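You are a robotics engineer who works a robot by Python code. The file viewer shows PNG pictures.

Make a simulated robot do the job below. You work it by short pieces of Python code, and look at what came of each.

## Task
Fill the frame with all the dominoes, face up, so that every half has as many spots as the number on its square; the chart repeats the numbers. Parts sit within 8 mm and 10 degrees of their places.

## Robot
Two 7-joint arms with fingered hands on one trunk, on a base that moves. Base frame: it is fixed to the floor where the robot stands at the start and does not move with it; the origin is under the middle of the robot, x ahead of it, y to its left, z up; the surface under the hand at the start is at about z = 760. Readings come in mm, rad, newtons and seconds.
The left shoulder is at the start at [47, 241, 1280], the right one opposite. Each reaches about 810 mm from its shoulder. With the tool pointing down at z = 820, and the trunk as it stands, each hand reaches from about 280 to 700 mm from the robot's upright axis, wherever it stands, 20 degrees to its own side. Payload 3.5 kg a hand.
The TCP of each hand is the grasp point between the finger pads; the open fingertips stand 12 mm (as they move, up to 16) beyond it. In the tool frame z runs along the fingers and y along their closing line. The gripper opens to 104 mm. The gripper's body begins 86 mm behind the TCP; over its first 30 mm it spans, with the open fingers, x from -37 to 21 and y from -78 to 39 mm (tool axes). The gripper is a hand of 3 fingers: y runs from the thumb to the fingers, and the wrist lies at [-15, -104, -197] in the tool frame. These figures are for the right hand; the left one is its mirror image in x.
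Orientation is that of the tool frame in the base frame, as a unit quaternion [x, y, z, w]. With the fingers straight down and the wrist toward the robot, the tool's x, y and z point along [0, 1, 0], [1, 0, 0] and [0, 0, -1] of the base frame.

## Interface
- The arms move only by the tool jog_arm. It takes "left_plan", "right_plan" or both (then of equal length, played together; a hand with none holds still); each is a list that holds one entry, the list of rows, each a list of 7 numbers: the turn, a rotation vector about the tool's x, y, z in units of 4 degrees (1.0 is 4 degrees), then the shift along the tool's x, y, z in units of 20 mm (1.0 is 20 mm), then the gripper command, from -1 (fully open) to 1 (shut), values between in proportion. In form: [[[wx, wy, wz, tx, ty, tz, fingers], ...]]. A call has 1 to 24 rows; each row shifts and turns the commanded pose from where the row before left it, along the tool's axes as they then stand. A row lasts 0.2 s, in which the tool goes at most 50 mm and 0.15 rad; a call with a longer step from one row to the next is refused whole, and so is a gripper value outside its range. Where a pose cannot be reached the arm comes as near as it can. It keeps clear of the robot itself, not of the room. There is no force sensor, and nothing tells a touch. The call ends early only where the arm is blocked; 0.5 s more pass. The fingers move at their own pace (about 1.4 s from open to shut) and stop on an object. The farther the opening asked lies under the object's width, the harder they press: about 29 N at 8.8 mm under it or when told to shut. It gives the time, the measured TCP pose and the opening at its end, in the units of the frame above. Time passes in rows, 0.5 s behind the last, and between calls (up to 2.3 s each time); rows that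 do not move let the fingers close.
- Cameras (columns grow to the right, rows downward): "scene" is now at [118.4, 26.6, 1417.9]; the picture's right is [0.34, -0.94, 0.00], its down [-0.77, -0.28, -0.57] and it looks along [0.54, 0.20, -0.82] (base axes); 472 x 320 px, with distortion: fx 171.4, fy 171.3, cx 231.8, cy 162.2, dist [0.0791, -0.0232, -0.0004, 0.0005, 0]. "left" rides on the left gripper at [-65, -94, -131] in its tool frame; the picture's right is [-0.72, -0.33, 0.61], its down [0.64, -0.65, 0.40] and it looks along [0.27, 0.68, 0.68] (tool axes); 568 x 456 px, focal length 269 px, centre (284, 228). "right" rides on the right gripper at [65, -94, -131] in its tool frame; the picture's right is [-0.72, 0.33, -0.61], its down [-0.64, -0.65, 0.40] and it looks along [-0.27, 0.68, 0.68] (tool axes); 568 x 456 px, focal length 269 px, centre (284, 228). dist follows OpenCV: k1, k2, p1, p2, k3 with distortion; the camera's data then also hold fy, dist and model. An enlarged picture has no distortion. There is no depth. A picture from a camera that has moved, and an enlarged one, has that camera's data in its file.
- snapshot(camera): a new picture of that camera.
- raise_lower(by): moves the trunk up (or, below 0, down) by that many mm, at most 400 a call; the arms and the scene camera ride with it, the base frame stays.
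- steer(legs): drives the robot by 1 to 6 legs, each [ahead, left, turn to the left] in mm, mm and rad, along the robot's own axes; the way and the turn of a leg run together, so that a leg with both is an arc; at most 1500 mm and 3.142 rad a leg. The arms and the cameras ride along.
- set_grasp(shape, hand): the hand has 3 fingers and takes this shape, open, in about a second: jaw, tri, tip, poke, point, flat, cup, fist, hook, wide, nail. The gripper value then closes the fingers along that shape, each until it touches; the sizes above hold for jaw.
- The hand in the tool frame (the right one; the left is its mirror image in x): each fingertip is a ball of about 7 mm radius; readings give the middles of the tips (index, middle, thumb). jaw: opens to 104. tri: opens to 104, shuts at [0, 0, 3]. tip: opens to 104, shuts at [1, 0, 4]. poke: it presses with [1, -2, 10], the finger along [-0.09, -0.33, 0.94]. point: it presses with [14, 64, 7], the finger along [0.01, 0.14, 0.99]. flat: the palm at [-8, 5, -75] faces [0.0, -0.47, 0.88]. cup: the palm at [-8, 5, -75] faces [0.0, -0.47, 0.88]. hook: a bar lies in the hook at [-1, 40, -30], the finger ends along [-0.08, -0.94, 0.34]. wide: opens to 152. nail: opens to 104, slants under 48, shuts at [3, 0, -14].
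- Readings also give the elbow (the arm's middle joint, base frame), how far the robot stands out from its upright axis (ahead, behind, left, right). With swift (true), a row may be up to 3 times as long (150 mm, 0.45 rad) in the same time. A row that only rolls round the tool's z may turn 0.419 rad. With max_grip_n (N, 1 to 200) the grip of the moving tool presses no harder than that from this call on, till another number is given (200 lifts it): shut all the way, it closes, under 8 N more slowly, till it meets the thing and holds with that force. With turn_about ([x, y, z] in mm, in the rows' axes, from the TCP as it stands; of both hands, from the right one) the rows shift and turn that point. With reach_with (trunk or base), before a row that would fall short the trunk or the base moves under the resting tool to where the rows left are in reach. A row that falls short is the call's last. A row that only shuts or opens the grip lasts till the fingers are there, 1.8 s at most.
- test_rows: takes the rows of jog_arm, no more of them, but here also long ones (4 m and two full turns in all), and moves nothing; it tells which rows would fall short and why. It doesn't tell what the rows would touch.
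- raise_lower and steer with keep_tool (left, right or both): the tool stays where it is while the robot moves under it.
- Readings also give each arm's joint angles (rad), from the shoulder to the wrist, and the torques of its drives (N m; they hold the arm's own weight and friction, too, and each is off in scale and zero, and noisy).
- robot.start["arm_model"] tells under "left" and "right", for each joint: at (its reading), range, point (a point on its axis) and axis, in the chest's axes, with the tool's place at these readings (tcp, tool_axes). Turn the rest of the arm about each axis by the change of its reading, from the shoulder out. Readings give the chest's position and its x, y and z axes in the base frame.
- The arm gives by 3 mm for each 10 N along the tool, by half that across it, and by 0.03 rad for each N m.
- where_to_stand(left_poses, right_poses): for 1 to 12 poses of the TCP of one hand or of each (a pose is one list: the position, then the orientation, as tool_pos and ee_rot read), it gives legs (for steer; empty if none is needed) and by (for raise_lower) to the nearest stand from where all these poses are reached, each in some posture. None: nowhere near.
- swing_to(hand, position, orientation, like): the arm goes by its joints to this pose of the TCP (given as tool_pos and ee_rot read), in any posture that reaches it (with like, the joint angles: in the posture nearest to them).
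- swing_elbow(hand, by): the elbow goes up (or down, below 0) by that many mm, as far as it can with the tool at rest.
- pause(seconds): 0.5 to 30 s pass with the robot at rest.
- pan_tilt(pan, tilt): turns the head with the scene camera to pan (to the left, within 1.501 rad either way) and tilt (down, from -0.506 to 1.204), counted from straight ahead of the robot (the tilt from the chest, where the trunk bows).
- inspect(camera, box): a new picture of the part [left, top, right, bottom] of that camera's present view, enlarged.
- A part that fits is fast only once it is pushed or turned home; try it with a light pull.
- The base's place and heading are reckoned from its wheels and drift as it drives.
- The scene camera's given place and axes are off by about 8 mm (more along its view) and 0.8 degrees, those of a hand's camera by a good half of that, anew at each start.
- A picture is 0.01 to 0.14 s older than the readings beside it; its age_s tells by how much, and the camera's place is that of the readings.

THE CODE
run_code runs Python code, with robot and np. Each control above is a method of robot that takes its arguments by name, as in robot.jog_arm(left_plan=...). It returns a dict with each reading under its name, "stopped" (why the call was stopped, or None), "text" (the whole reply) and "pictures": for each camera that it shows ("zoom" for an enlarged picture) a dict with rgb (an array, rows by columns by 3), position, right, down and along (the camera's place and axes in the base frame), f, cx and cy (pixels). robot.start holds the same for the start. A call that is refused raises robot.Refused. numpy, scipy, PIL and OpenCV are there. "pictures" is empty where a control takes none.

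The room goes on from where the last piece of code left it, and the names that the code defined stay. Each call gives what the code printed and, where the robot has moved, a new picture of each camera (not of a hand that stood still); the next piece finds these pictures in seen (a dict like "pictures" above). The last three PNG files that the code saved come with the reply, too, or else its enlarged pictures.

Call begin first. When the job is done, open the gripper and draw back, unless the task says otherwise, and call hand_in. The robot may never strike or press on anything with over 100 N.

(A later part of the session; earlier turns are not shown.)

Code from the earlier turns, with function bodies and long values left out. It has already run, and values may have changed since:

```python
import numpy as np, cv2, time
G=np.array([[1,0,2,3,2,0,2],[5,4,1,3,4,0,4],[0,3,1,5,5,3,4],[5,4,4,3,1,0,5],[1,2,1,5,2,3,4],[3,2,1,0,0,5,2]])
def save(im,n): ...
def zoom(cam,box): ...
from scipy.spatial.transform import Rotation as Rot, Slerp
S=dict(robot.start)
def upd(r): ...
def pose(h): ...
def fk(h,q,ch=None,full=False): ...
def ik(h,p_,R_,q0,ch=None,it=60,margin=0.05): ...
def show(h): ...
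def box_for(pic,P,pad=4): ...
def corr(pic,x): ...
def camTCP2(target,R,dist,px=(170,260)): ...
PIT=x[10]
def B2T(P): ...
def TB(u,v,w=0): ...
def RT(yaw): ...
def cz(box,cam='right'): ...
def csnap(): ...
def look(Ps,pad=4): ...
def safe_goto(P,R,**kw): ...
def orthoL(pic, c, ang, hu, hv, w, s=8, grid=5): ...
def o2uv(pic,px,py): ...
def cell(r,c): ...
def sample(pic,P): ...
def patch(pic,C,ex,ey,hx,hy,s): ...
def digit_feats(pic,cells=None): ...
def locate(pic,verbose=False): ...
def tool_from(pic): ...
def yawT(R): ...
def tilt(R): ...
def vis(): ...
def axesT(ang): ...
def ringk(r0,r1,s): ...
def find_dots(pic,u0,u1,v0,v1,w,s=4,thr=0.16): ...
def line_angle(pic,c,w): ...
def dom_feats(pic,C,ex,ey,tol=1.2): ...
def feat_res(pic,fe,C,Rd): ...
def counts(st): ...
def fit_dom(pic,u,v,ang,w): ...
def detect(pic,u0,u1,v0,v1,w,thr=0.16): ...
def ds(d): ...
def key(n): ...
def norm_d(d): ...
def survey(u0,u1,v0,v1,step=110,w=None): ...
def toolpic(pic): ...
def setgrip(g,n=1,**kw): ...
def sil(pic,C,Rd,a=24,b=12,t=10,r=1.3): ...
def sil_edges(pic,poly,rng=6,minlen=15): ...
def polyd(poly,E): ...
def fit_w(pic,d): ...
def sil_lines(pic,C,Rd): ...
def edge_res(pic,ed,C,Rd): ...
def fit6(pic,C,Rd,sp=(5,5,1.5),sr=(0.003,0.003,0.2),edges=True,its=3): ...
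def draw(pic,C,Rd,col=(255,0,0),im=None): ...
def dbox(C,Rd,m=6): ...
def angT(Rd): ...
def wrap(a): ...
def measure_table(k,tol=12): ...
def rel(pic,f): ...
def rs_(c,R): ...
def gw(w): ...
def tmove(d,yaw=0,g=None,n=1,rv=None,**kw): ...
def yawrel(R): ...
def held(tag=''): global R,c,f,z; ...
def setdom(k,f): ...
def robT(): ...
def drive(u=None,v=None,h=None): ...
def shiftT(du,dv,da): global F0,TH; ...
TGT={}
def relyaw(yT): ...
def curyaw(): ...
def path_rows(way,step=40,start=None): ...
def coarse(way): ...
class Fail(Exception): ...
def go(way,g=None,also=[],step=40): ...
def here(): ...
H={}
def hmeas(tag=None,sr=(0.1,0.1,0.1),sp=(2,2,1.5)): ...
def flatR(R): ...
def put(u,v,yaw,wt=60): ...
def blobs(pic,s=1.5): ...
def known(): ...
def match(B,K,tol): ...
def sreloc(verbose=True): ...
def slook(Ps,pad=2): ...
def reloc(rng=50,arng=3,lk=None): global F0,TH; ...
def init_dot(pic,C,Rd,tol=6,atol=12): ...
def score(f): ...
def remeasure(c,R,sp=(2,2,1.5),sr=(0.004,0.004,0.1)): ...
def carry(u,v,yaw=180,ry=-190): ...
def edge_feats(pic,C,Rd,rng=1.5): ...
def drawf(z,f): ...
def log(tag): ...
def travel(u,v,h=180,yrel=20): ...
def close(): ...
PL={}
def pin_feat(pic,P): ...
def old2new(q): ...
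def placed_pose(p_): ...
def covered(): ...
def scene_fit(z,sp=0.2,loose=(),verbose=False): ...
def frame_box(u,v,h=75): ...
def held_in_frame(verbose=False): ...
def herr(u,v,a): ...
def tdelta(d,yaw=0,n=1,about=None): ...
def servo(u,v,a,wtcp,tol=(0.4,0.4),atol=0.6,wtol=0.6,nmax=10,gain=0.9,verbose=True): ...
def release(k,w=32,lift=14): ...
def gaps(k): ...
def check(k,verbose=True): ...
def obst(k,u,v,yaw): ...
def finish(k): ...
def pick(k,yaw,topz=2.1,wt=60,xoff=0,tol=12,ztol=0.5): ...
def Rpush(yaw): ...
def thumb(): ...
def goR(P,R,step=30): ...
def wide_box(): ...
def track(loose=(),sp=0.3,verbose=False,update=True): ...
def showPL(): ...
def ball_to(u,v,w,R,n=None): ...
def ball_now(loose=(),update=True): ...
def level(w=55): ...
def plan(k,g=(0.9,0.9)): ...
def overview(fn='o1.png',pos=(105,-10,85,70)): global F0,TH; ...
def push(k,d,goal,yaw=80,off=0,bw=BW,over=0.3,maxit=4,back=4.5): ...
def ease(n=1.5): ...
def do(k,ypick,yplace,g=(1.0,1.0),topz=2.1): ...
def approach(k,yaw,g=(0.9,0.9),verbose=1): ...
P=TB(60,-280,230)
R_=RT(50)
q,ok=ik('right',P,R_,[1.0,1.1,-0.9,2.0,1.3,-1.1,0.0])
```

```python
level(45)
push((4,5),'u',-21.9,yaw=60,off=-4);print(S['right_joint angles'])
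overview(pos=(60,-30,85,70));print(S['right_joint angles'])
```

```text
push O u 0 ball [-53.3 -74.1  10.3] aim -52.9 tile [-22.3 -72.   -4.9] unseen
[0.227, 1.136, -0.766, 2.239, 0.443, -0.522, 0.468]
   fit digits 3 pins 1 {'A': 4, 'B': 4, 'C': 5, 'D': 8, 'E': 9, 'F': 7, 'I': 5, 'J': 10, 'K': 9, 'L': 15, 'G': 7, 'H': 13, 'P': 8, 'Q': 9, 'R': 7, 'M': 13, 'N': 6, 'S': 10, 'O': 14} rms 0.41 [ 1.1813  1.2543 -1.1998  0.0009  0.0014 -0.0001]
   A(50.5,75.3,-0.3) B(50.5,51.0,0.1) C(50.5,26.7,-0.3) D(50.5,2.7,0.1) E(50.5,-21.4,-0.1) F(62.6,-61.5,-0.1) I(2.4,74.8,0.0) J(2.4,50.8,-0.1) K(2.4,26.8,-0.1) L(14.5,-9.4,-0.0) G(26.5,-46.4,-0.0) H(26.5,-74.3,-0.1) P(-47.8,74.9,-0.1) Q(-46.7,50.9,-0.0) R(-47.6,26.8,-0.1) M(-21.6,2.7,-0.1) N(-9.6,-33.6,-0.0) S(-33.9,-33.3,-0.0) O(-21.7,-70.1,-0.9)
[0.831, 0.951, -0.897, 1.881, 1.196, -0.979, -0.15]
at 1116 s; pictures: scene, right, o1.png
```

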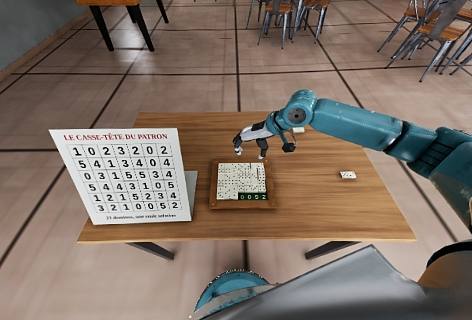

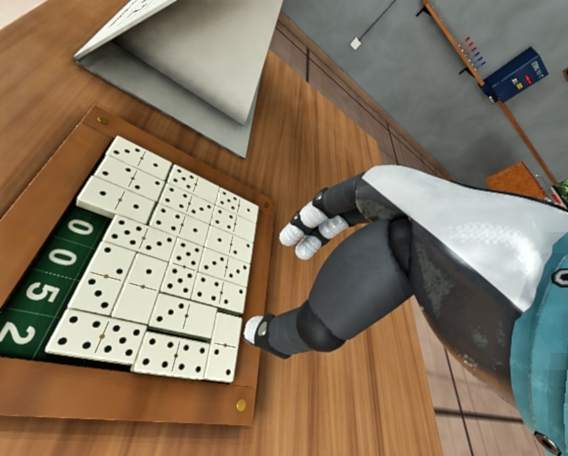

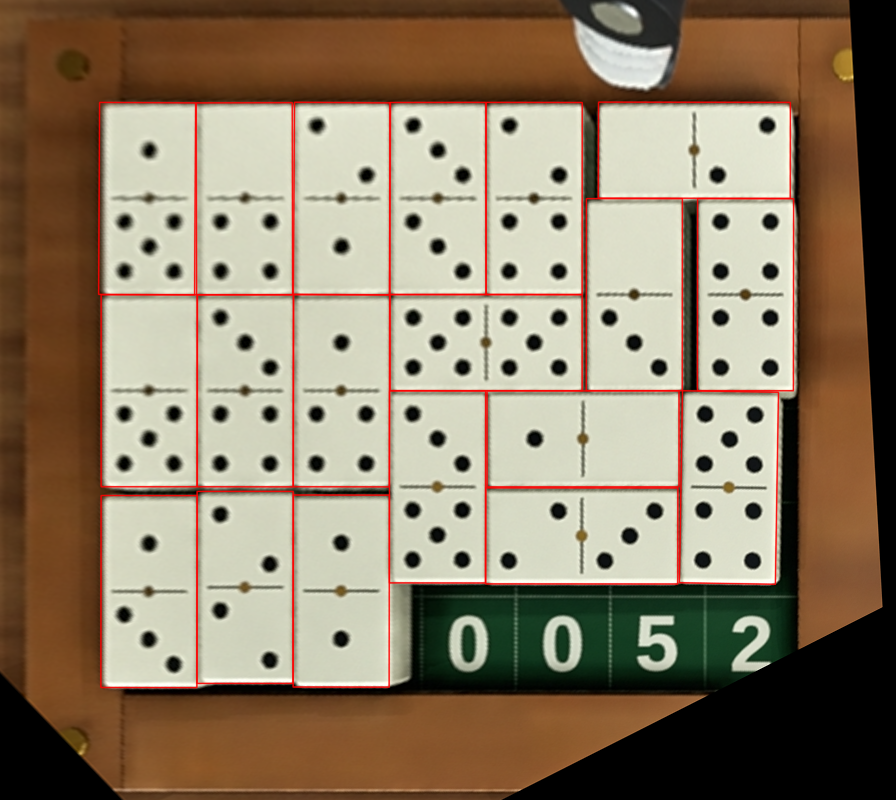

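```python
FRAC=[0.33,0.4]
do((0,0),0,0)
```

```text
(np.float64(-60.21106656313121), np.float64(-10.210825458848227), np.float64(4.677866873737578), np.float64(53.68917454115177))
pick (0, 0) (0, 0) 5 85 [ 263.3 -263.7   -1.6] rel [ 4.67 14.19 33.32] yaw 0.10 tilt [0.04 0.16]
  lifted (2, z was 2.6) 4 50 0.2 [ 261.3 -263.7   22.3] 87.2 rel [ 1.75 -0.88  2.55] yaw 3.70 tilt [-0.    3.73] w 21.5
place T (0, 0) target -59.4 -10.2 slack 4.7 53.7 obstacle 11.0
   servo 5 err [-0.63 -0.66] ang -0.12 tcp w 26.6 bottom 12.0 tilt [-0.6  1.6] in hand [ 1.5 -1.8  3.6] 4 39 OK
   servo 9 err [-0.06  0.51] ang 0.08 tcp w 22.7 bottom 5.5 tilt [-2.9  6.6] in hand [-0.2 -0.1  6.2] 4 36 OK
  T at [-59.58 -11.26  92.59] | 6dof [-52.85 -14.19   3.11] 88.8 tilt [5.1 4.4] 4 66 (0, 0) | extent [-46.5 -72.6  13.3 -35.8]
  moved on release [ 0.05 -1.18  2.67]
Traceback (most recent call last):
  File "code82", line 2, in <module>
    do((0,0),0,0)
    ~~^^^^^^^^^^^
  File "code73", line 23, in do
    finish(k);showPL()
    ~~~~~~^^^
  File "code62", line 5, in finish
    if res is None or abs(res[0][2]-11)>1.6 or np.abs(res[1]).max()>2.5: raise Fail('not flat')
                                                                         ^^^^^^^^^^^^^^^^^^^^^^
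Fail: not flat
at 1139 s; pictures: scene, right, o1.png
```

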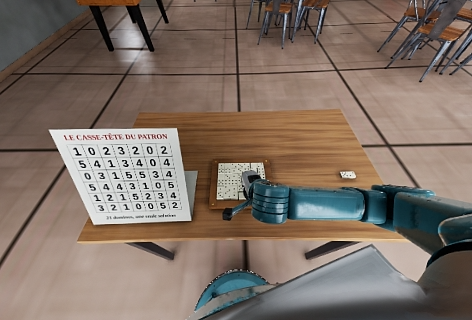

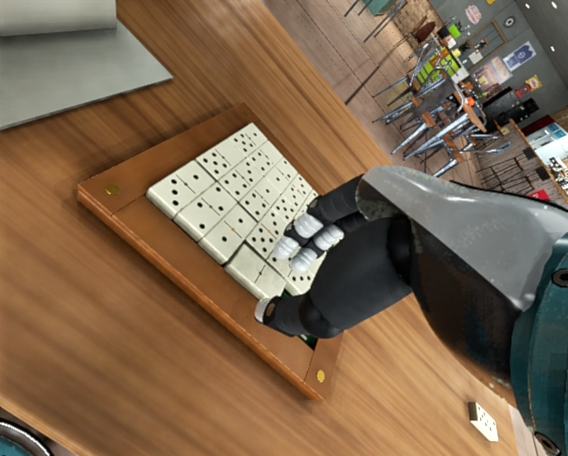

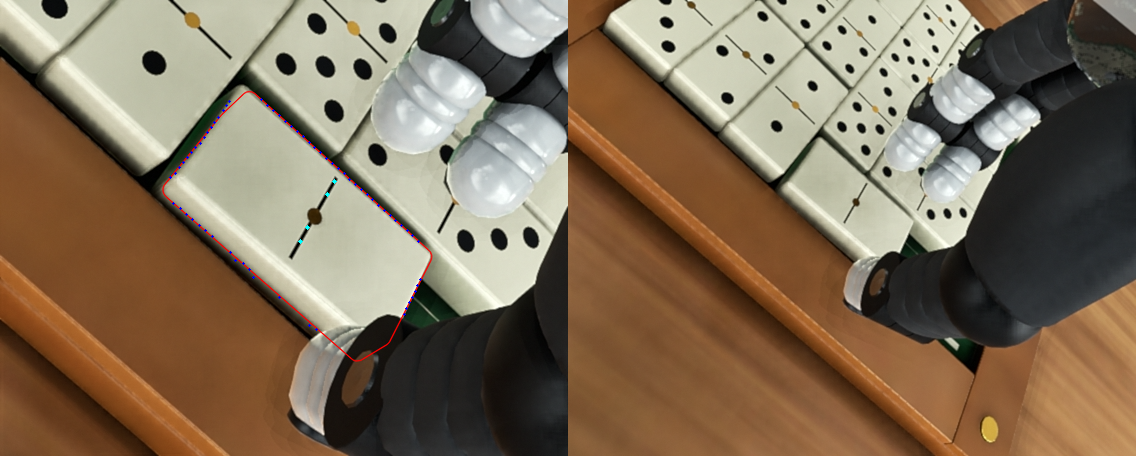

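```python
overview('o2.png',pos=(30,-30,85,80));t1=PL[(0,0)].copy()
overview('o2.png',pos=(20,10,85,130));print(t1,PL[(0,0)])
assert np.abs(t1-PL[(0,0)])[:2].max()<0.5
go([(-20,-30,55,90)])
push((0,0),'v',-9.3,yaw=90,off=-1);print(S['right_joint angles'])
overview(pos=(40,-30,85,75))
```

```text
fit digits 2 pins 0 {'A': 4, 'B': 4, 'C': 4, 'D': 6, 'E': 8, 'F': 7, 'I': 4, 'J': 4, 'K': 8, 'L': 14, 'G': 7, 'H': 13, 'P': 4, 'Q': 7, 'R': 7, 'M': 13, 'N': 6, 'S': 10, 'O': 14, 'T': 5} rms 0.33 [-0.1274  0.0187  0.052   0.0007  0.0009  0.0009]
   A(50.4,75.3,0.0) B(50.5,51.0,0.3) C(50.5,26.7,0.1) D(50.5,2.9,0.1) E(50.5,-21.2,0.0) F(62.5,-61.3,-0.1) I(2.4,74.8,0.0) J(2.4,50.8,-0.0) K(2.4,26.9,-0.1) L(14.4,-9.2,-0.1) G(26.4,-46.2,0.1) H(26.4,-74.1,-0.1) P(-47.8,74.9,-0.2) Q(-46.8,51.0,-0.0) R(-47.7,27.0,0.0) M(-21.6,2.9,-0.0) N(-9.6,-33.5,-0.0) S(-33.9,-33.2,-0.0) O(-21.8,-69.9,-0.9) T(-60.0,-11.1,2.6)
   fit digits 2 pins 1 {'C': 6, 'D': 11, 'E': 11, 'F': 7, 'I': 4, 'J': 10, 'K': 10, 'L': 14, 'G': 8, 'H': 13, 'P': 4, 'Q': 7, 'R': 6, 'M': 13, 'N': 6, 'S': 10, 'O': 14, 'T': 5} rms 0.43 [ 0.4988 -0.0228 -1.572   0.001   0.0003 -0.0008]
   A(50.4,75.3,0.0) B(50.5,51.0,0.3) C(50.4,27.1,-0.0) D(50.4,2.9,0.1) E(50.5,-21.1,0.0) F(62.5,-61.1,0.0) I(2.2,74.8,-0.1) J(2.2,51.0,0.1) K(2.3,27.0,0.1) L(14.4,-9.2,0.1) G(26.4,-46.2,-0.0) H(26.5,-73.9,-0.0) P(-48.0,74.9,0.0) Q(-46.9,50.9,0.0) R(-47.8,26.9,0.1) M(-21.7,2.9,0.1) N(-9.7,-33.4,0.1) S(-33.9,-33.2,0.1) O(-21.7,-69.9,-0.8) T(-60.1,-11.2,2.7)
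[-60.03633259 -11.07819494  92.57288741] [-60.11635314 -11.15581145  92.70174305]
   push T v 1 ball [-61.5 -40.   10.1] aim -40.3 tile [-60.1  -9.   90.7] seen
[0.677, 1.107, -1.136, 2.07, 1.433, -0.485, -0.616]
   fit digits 2 pins 1 {'A': 4, 'B': 4, 'C': 4, 'D': 8, 'E': 9, 'F': 7, 'I': 4, 'J': 5, 'K': 9, 'L': 14, 'G': 7, 'H': 13, 'P': 7, 'Q': 7, 'R': 7, 'M': 13, 'N': 6, 'S': 10, 'O': 14, 'T': 5} rms 0.38 [ 0.1496  1.0525 -2.2942 -0.001   0.0002 -0.0001]
   A(50.4,75.3,0.3) B(50.4,51.0,-0.2) C(50.4,27.3,-0.1) D(50.4,2.8,0.0) E(50.4,-21.2,0.0) F(62.5,-61.3,-0.1) I(2.3,74.8,0.0) J(2.3,51.0,0.1) K(2.3,26.9,-0.0) L(14.4,-9.2,0.0) G(26.4,-46.3,0.0) H(26.4,-74.1,-0.1) P(-47.9,75.0,-0.1) Q(-46.8,51.0,0.1) R(-47.6,27.0,0.0) M(-21.7,2.9,-0.0) N(-9.7,-33.5,0.0) S(-33.9,-33.2,-0.0) O(-21.8,-69.9,-0.9) T(-59.0,-9.1,-0.1)
at 1154 s; pictures: scene, right, o2.png, o1.png
```

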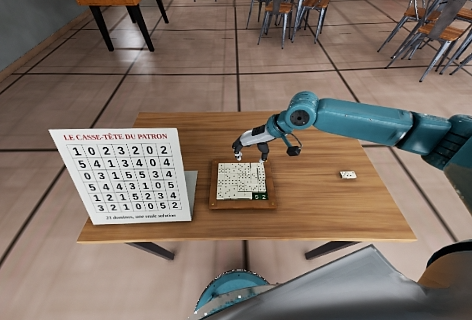

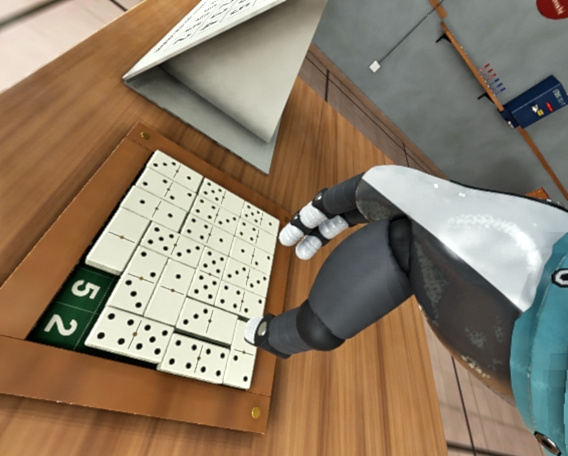

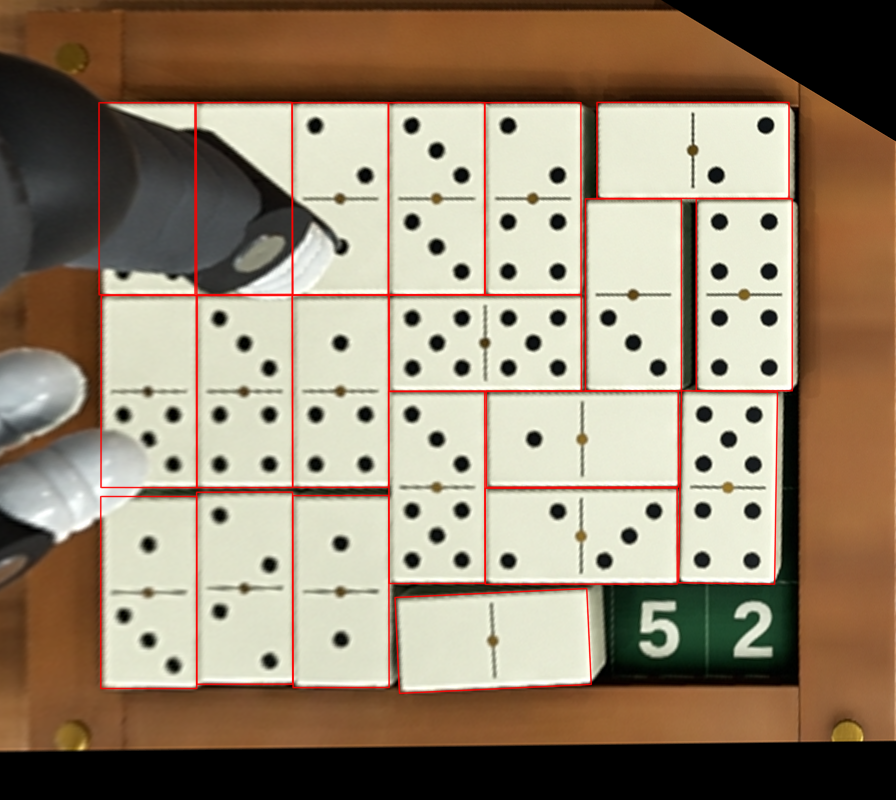

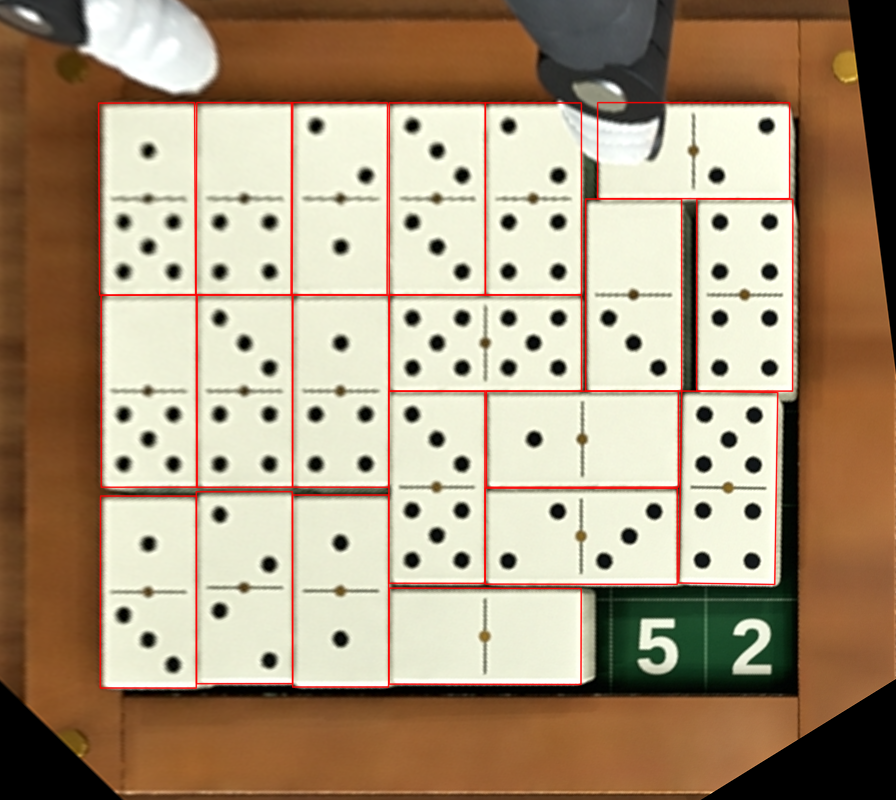

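```python
def finish(k):
    release(k);r0=H['rel']
    tmove([-6,-14,-4]);res=check(k,verbose=False);print('  moved on release',(PL[k]-r0).round(2))
    save(np.hstack([H['zc'],H['zF']['rgb']]),'o1.png')
FRAC=[0.33,0.4]
do((2,5),0,0)
```

```text
(np.float64(-60.2766070211449), np.float64(-60.03757046253497), np.float64(4.546785957710199), np.float64(5.724859074930066))
pick (2, 5) (5, 2) 12 70 [  26.9 -385.8   -1.6] rel [ 9.94  4.15 29.07] yaw 0.05 tilt [-0.06  0.51]
  lifted (0, z was 2.5) 9 43 0.15 [  25.1 -385.2   24. ] 91.3 rel [ 0.04 -0.76  1.79] yaw -0.69 tilt [-1.08  1.77] w 21.6
place U (2, 5) target -59.5 -59.5 slack 4.5 5.7 obstacle 11.0
   servo 3 err [ 0.43 -0.03] ang -0.08 tcp w 25.5 bottom 12.2 tilt [-1.6  0.6] in hand [ 0.2 -1.2  2.3] 8 38 OK
   servo 2 err [-0.44  0.11] ang -0.46 tcp w 22.2 bottom 8.8 tilt [-1.4  0.4] in hand [ 0.2 -1.2  2.3] 8 42 OK
  U at [-59.21 -57.64  90.11] | 6dof [-59.37 -57.65  11.21] 90.0 tilt [0.5 0.1] 12 61 (5, 2) | extent [-47.2 -71.3 -33.6 -81.7]
  moved on release [-0.02  1.9  -0.35]
   A(50.4,75.3,0.3) B(50.4,51.0,-0.2) C(50.4,27.3,-0.1) D(50.4,2.8,0.0) E(50.4,-21.2,0.0) F(62.6,-61.2,0.0) I(2.3,74.8,0.0) J(2.3,51.0,0.1) K(2.3,26.9,-0.0) L(14.4,-9.2,0.0) G(26.4,-46.2,-0.0) H(26.4,-74.1,-0.1) P(-47.9,75.0,-0.1) Q(-46.8,51.0,0.1) R(-47.7,26.9,-0.0) M(-21.7,2.9,0.0) N(-9.7,-33.5,0.1) S(-33.9,-33.2,-0.0) O(-21.8,-69.9,-0.9) T(-59.0,-9.2,-0.1) U(-59.2,-57.6,0.1)
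at 1170 s; pictures: scene, right, o1.png
```

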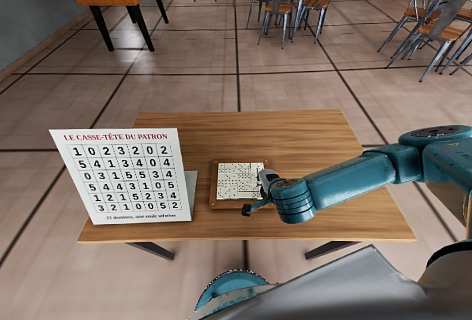

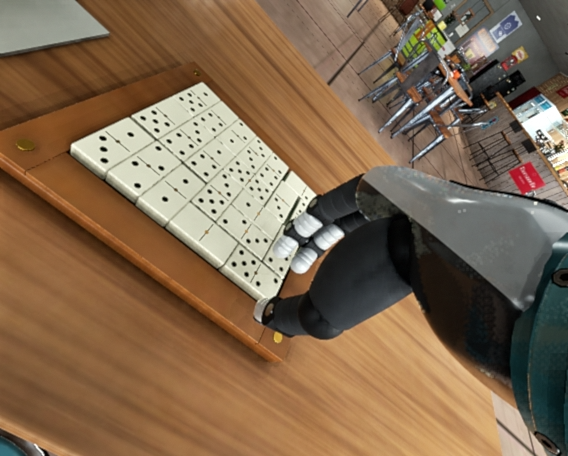

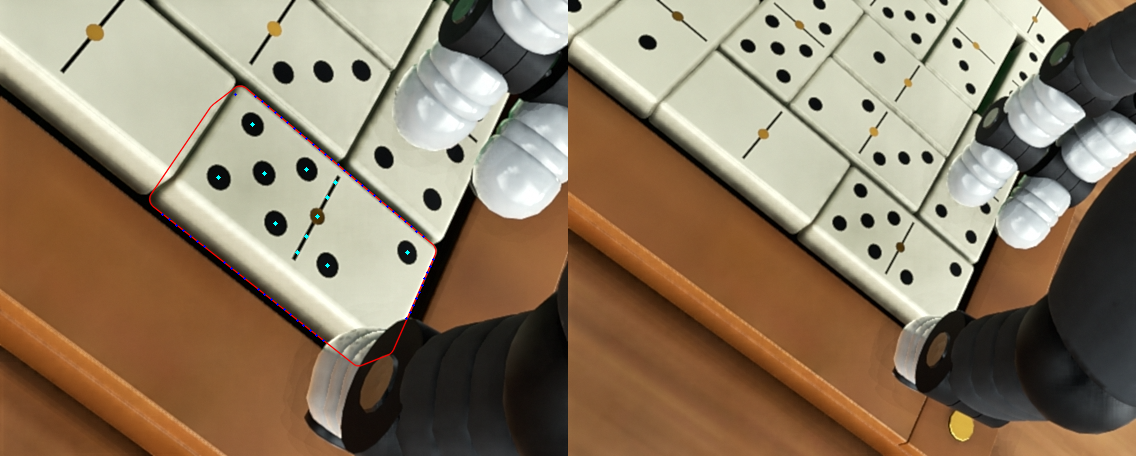

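```python
res={}
for i,pos in enumerate(((90,-20,120,70),(70,0,130,125))):
    overview('o%d.png'%(i+1),pos=pos);res[i]={k:v.copy() for k,v in PL.items()}
    q=H['zF'];e=None
    s=csnap();zF=look([TB(a,b,5) for a in(-88,88) for b in(-100,100)],0);e,info=scene_fit(zF)
    Gs=np.full((6,7),-1)
    for k,p_ in PL.items():
        C,Rd=placed_pose(p_);z=corr(cz(box_for(s,dbox(C,Rd,4))),e);fe,st=dom_feats(z,C,Rd[:,0],Rd[:,1]);n=counts(st)
        for sg,m in zip((1,-1),n):
            h=p_[:2]+sg*12*np.array([np.cos(np.radians(p_[2])),np.sin(np.radians(p_[2]))])
            Gs[int(round(2.5-h[0]/PIT)),int(round(3-h[1]/PIT))]=-1 if m is None else m
    print(Gs,'mismatch',int(((Gs!=G)&(Gs>=0)).sum()),'unread',int((Gs<0).sum()))
for k,t in TGT.items():
    p_=PL[k];print(t['name'],k,'off %.1f mm'%np.hypot(p_[0]-t['u'],p_[1]-t['v']),'%.1f deg'%((p_[2]+45)%90-45),'views differ %.2f'%np.abs(res[0][k]-res[1][k])[:2].max())
```

```text
fit digits 0 pins 1 {'A': 4, 'B': 6, 'C': 6, 'D': 11, 'E': 11, 'F': 7, 'I': 8, 'J': 12, 'K': 10, 'L': 15, 'G': 8, 'H': 13, 'P': 9, 'Q': 9, 'R': 7, 'M': 13, 'N': 6, 'S': 10, 'O': 12, 'T': 5} rms 0.39 [ 0.6881  1.5094 -2.1844  0.0003  0.0009  0.0005]
   A(50.0,74.4,0.0) B(50.0,50.3,-0.0) C(50.0,26.3,0.2) D(50.0,2.2,0.0) E(50.0,-21.9,-0.0) F(62.0,-61.9,0.0) I(1.9,74.4,-0.0) J(1.9,50.3,0.0) K(1.9,26.3,-0.0) L(13.9,-9.9,-0.0) G(26.0,-46.9,-0.0) H(26.0,-74.7,-0.1) P(-48.3,74.4,0.0) Q(-47.2,50.3,0.0) R(-48.0,26.3,0.0) M(-22.1,2.2,-0.0) N(-10.1,-34.2,-0.0) S(-34.3,-33.9,-0.0) O(-22.2,-70.7,-0.8) T(-59.4,-9.8,-0.0) U(-59.2,-57.6,0.1)
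[[ 1  0  2  3  2  0  2]
 [ 5  4  1  3  4  0  4]
 [ 0  3  1  5  5  3  4]
 [ 5  4  4  3  1  0  5]
 [ 1  2  1  5  2  3  4]
 [ 3  2  1  0  0 -1 -1]] mismatch 0 unread 2
   fit digits 0 pins 0 {'A': 10, 'B': 8, 'C': 8, 'D': 11, 'E': 11, 'F': 7, 'I': 7, 'J': 12, 'K': 10, 'L': 15, 'G': 8, 'H': 13, 'P': 7, 'Q': 9, 'R': 7, 'M': 13, 'N': 6, 'S': 10, 'O': 14, 'T': 5, 'U': 12} rms 0.39 [ 0.2616 -0.5388 -1.4095  0.0002  0.0015 -0.0008]
   A(50.4,75.4,0.1) B(50.4,51.3,0.1) C(50.4,27.2,0.0) D(50.5,3.1,-0.0) E(50.5,-21.0,0.1) F(62.5,-61.0,0.1) I(2.2,75.3,0.1) J(2.3,51.2,0.0) K(2.3,27.2,0.0) L(14.4,-9.0,0.1) G(26.4,-46.1,0.1) H(26.5,-73.9,-0.0) P(-48.0,75.2,0.0) Q(-46.9,51.2,0.1) R(-47.7,27.1,0.0) M(-21.7,3.0,0.1) N(-9.7,-33.3,0.1) S(-33.9,-33.1,0.1) O(-21.7,-69.8,-0.7) T(-59.0,-9.1,0.0) U(-59.1,-57.5,0.2)
[[1 0 2 3 2 0 2]
 [5 4 1 3 4 0 4]
 [0 3 1 5 5 3 4]
 [5 4 4 3 1 0 5]
 [1 2 1 5 2 3 4]
 [3 2 1 0 0 5 2]] mismatch 0 unread 0
A (1, 5) off 1.4 mm 0.1 deg views differ 0.97
B (0, 4) off 2.0 mm 0.1 deg views differ 0.93
C (1, 2) off 2.6 mm 0.0 deg views differ 0.90
D (3, 3) off 3.3 mm -0.0 deg views differ 0.93
E (2, 4) off 3.9 mm 0.1 deg views differ 0.90
F (0, 2) off 1.1 mm 0.1 deg views differ 0.89
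G (0, 3) off 3.8 mm 0.1 deg views differ 0.88
H (4, 4) off 1.7 mm -0.0 deg views differ 0.88
I (0, 5) off 2.4 mm 0.1 deg views differ 0.91
J (3, 4) off 2.8 mm 0.0 deg views differ 0.90
K (1, 4) off 3.3 mm 0.0 deg views differ 0.88
L (5, 5) off 3.9 mm 0.1 deg views differ 0.86
M (3, 5) off 4.3 mm 0.1 deg views differ 0.84
N (0, 1) off 4.7 mm 0.1 deg views differ 0.83
O (4, 5) off 5.4 mm -0.7 deg views differ 0.84
P (1, 3) off 1.8 mm 0.0 deg views differ 0.84
Q (2, 2) off 3.1 mm 0.1 deg views differ 0.83
R (1, 1) off 3.0 mm 0.0 deg views differ 0.79
S (2, 3) off 5.2 mm 0.1 deg views differ 0.80
T (0, 0) off 4.4 mm 0.0 deg views differ 0.77
U (2, 5) off 5.2 mm 0.2 deg views differ 0.13
at 1175 s; pictures: scene, right, o1.png, o2.png
```

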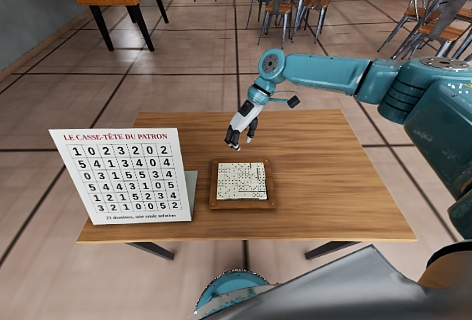

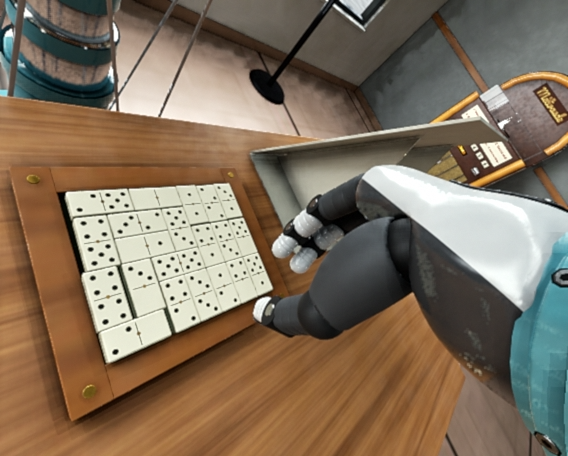

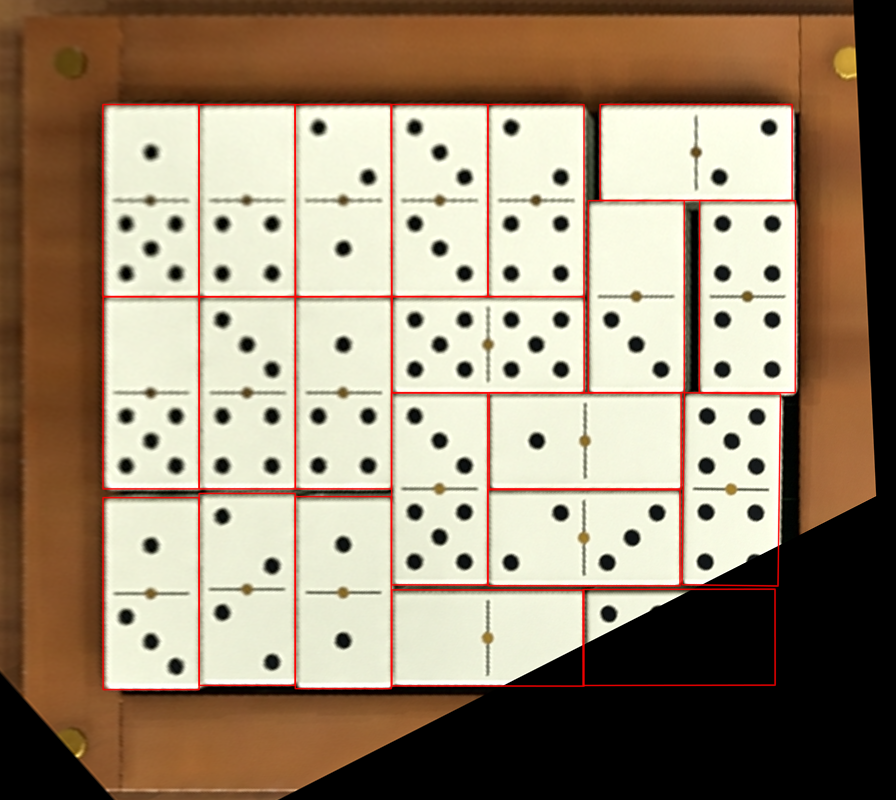

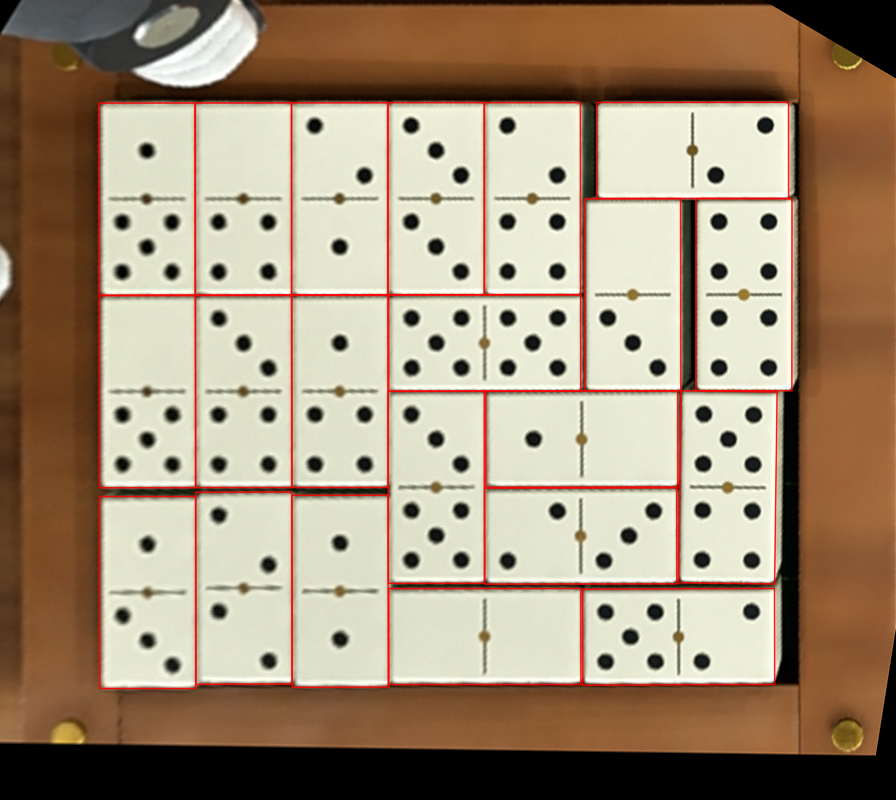

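```python
go([(20,-330,220,70)]);setgrip(-1.0,max_grip_n=200);show('right')
upd(robot.pause(seconds=2))
z=zoom('scene',[45,120,300,235])
z=zoom('scene',[200,152,285,215])
```

```text
right [603.5, -68.9, 992.7] [0.011, 1.0, 0.0, 0.002] w 97.9 [[8.6, 57.2, 2.9], [-9.2, 58.3, 4.1], [0.0, -58.9, 1.2]] q [1.506, 1.869, -1.426, 1.843, 2.162, -1.129, -1.045] t 1181.9
at 1184 s; pictures: scene, right, 3124_zoom.png, 3125_zoom.png
```

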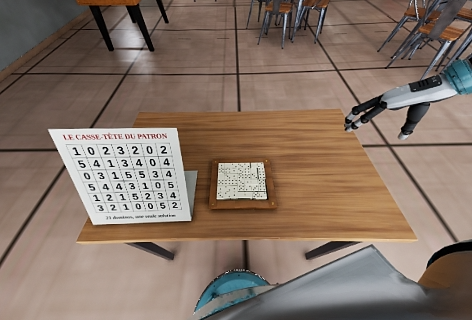

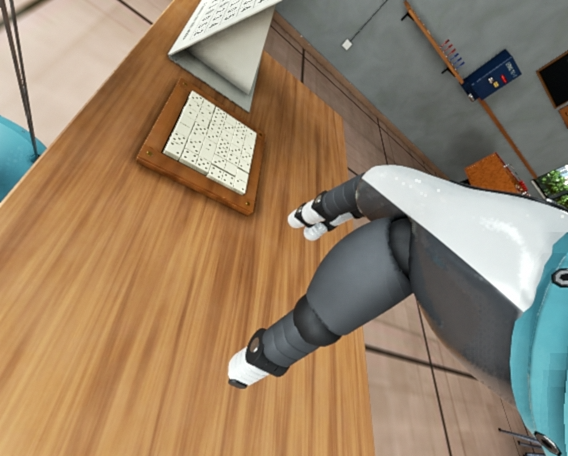

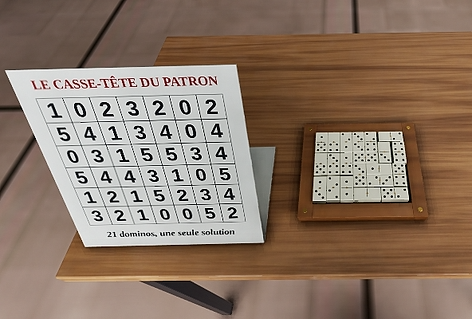

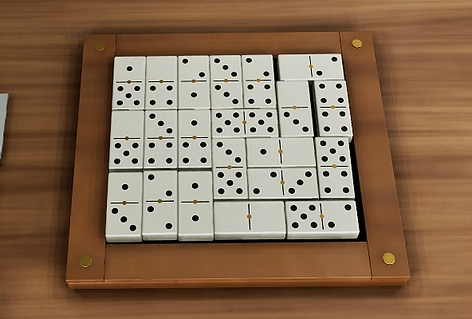

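Request:
hand_in()

```text
Handed in.
```

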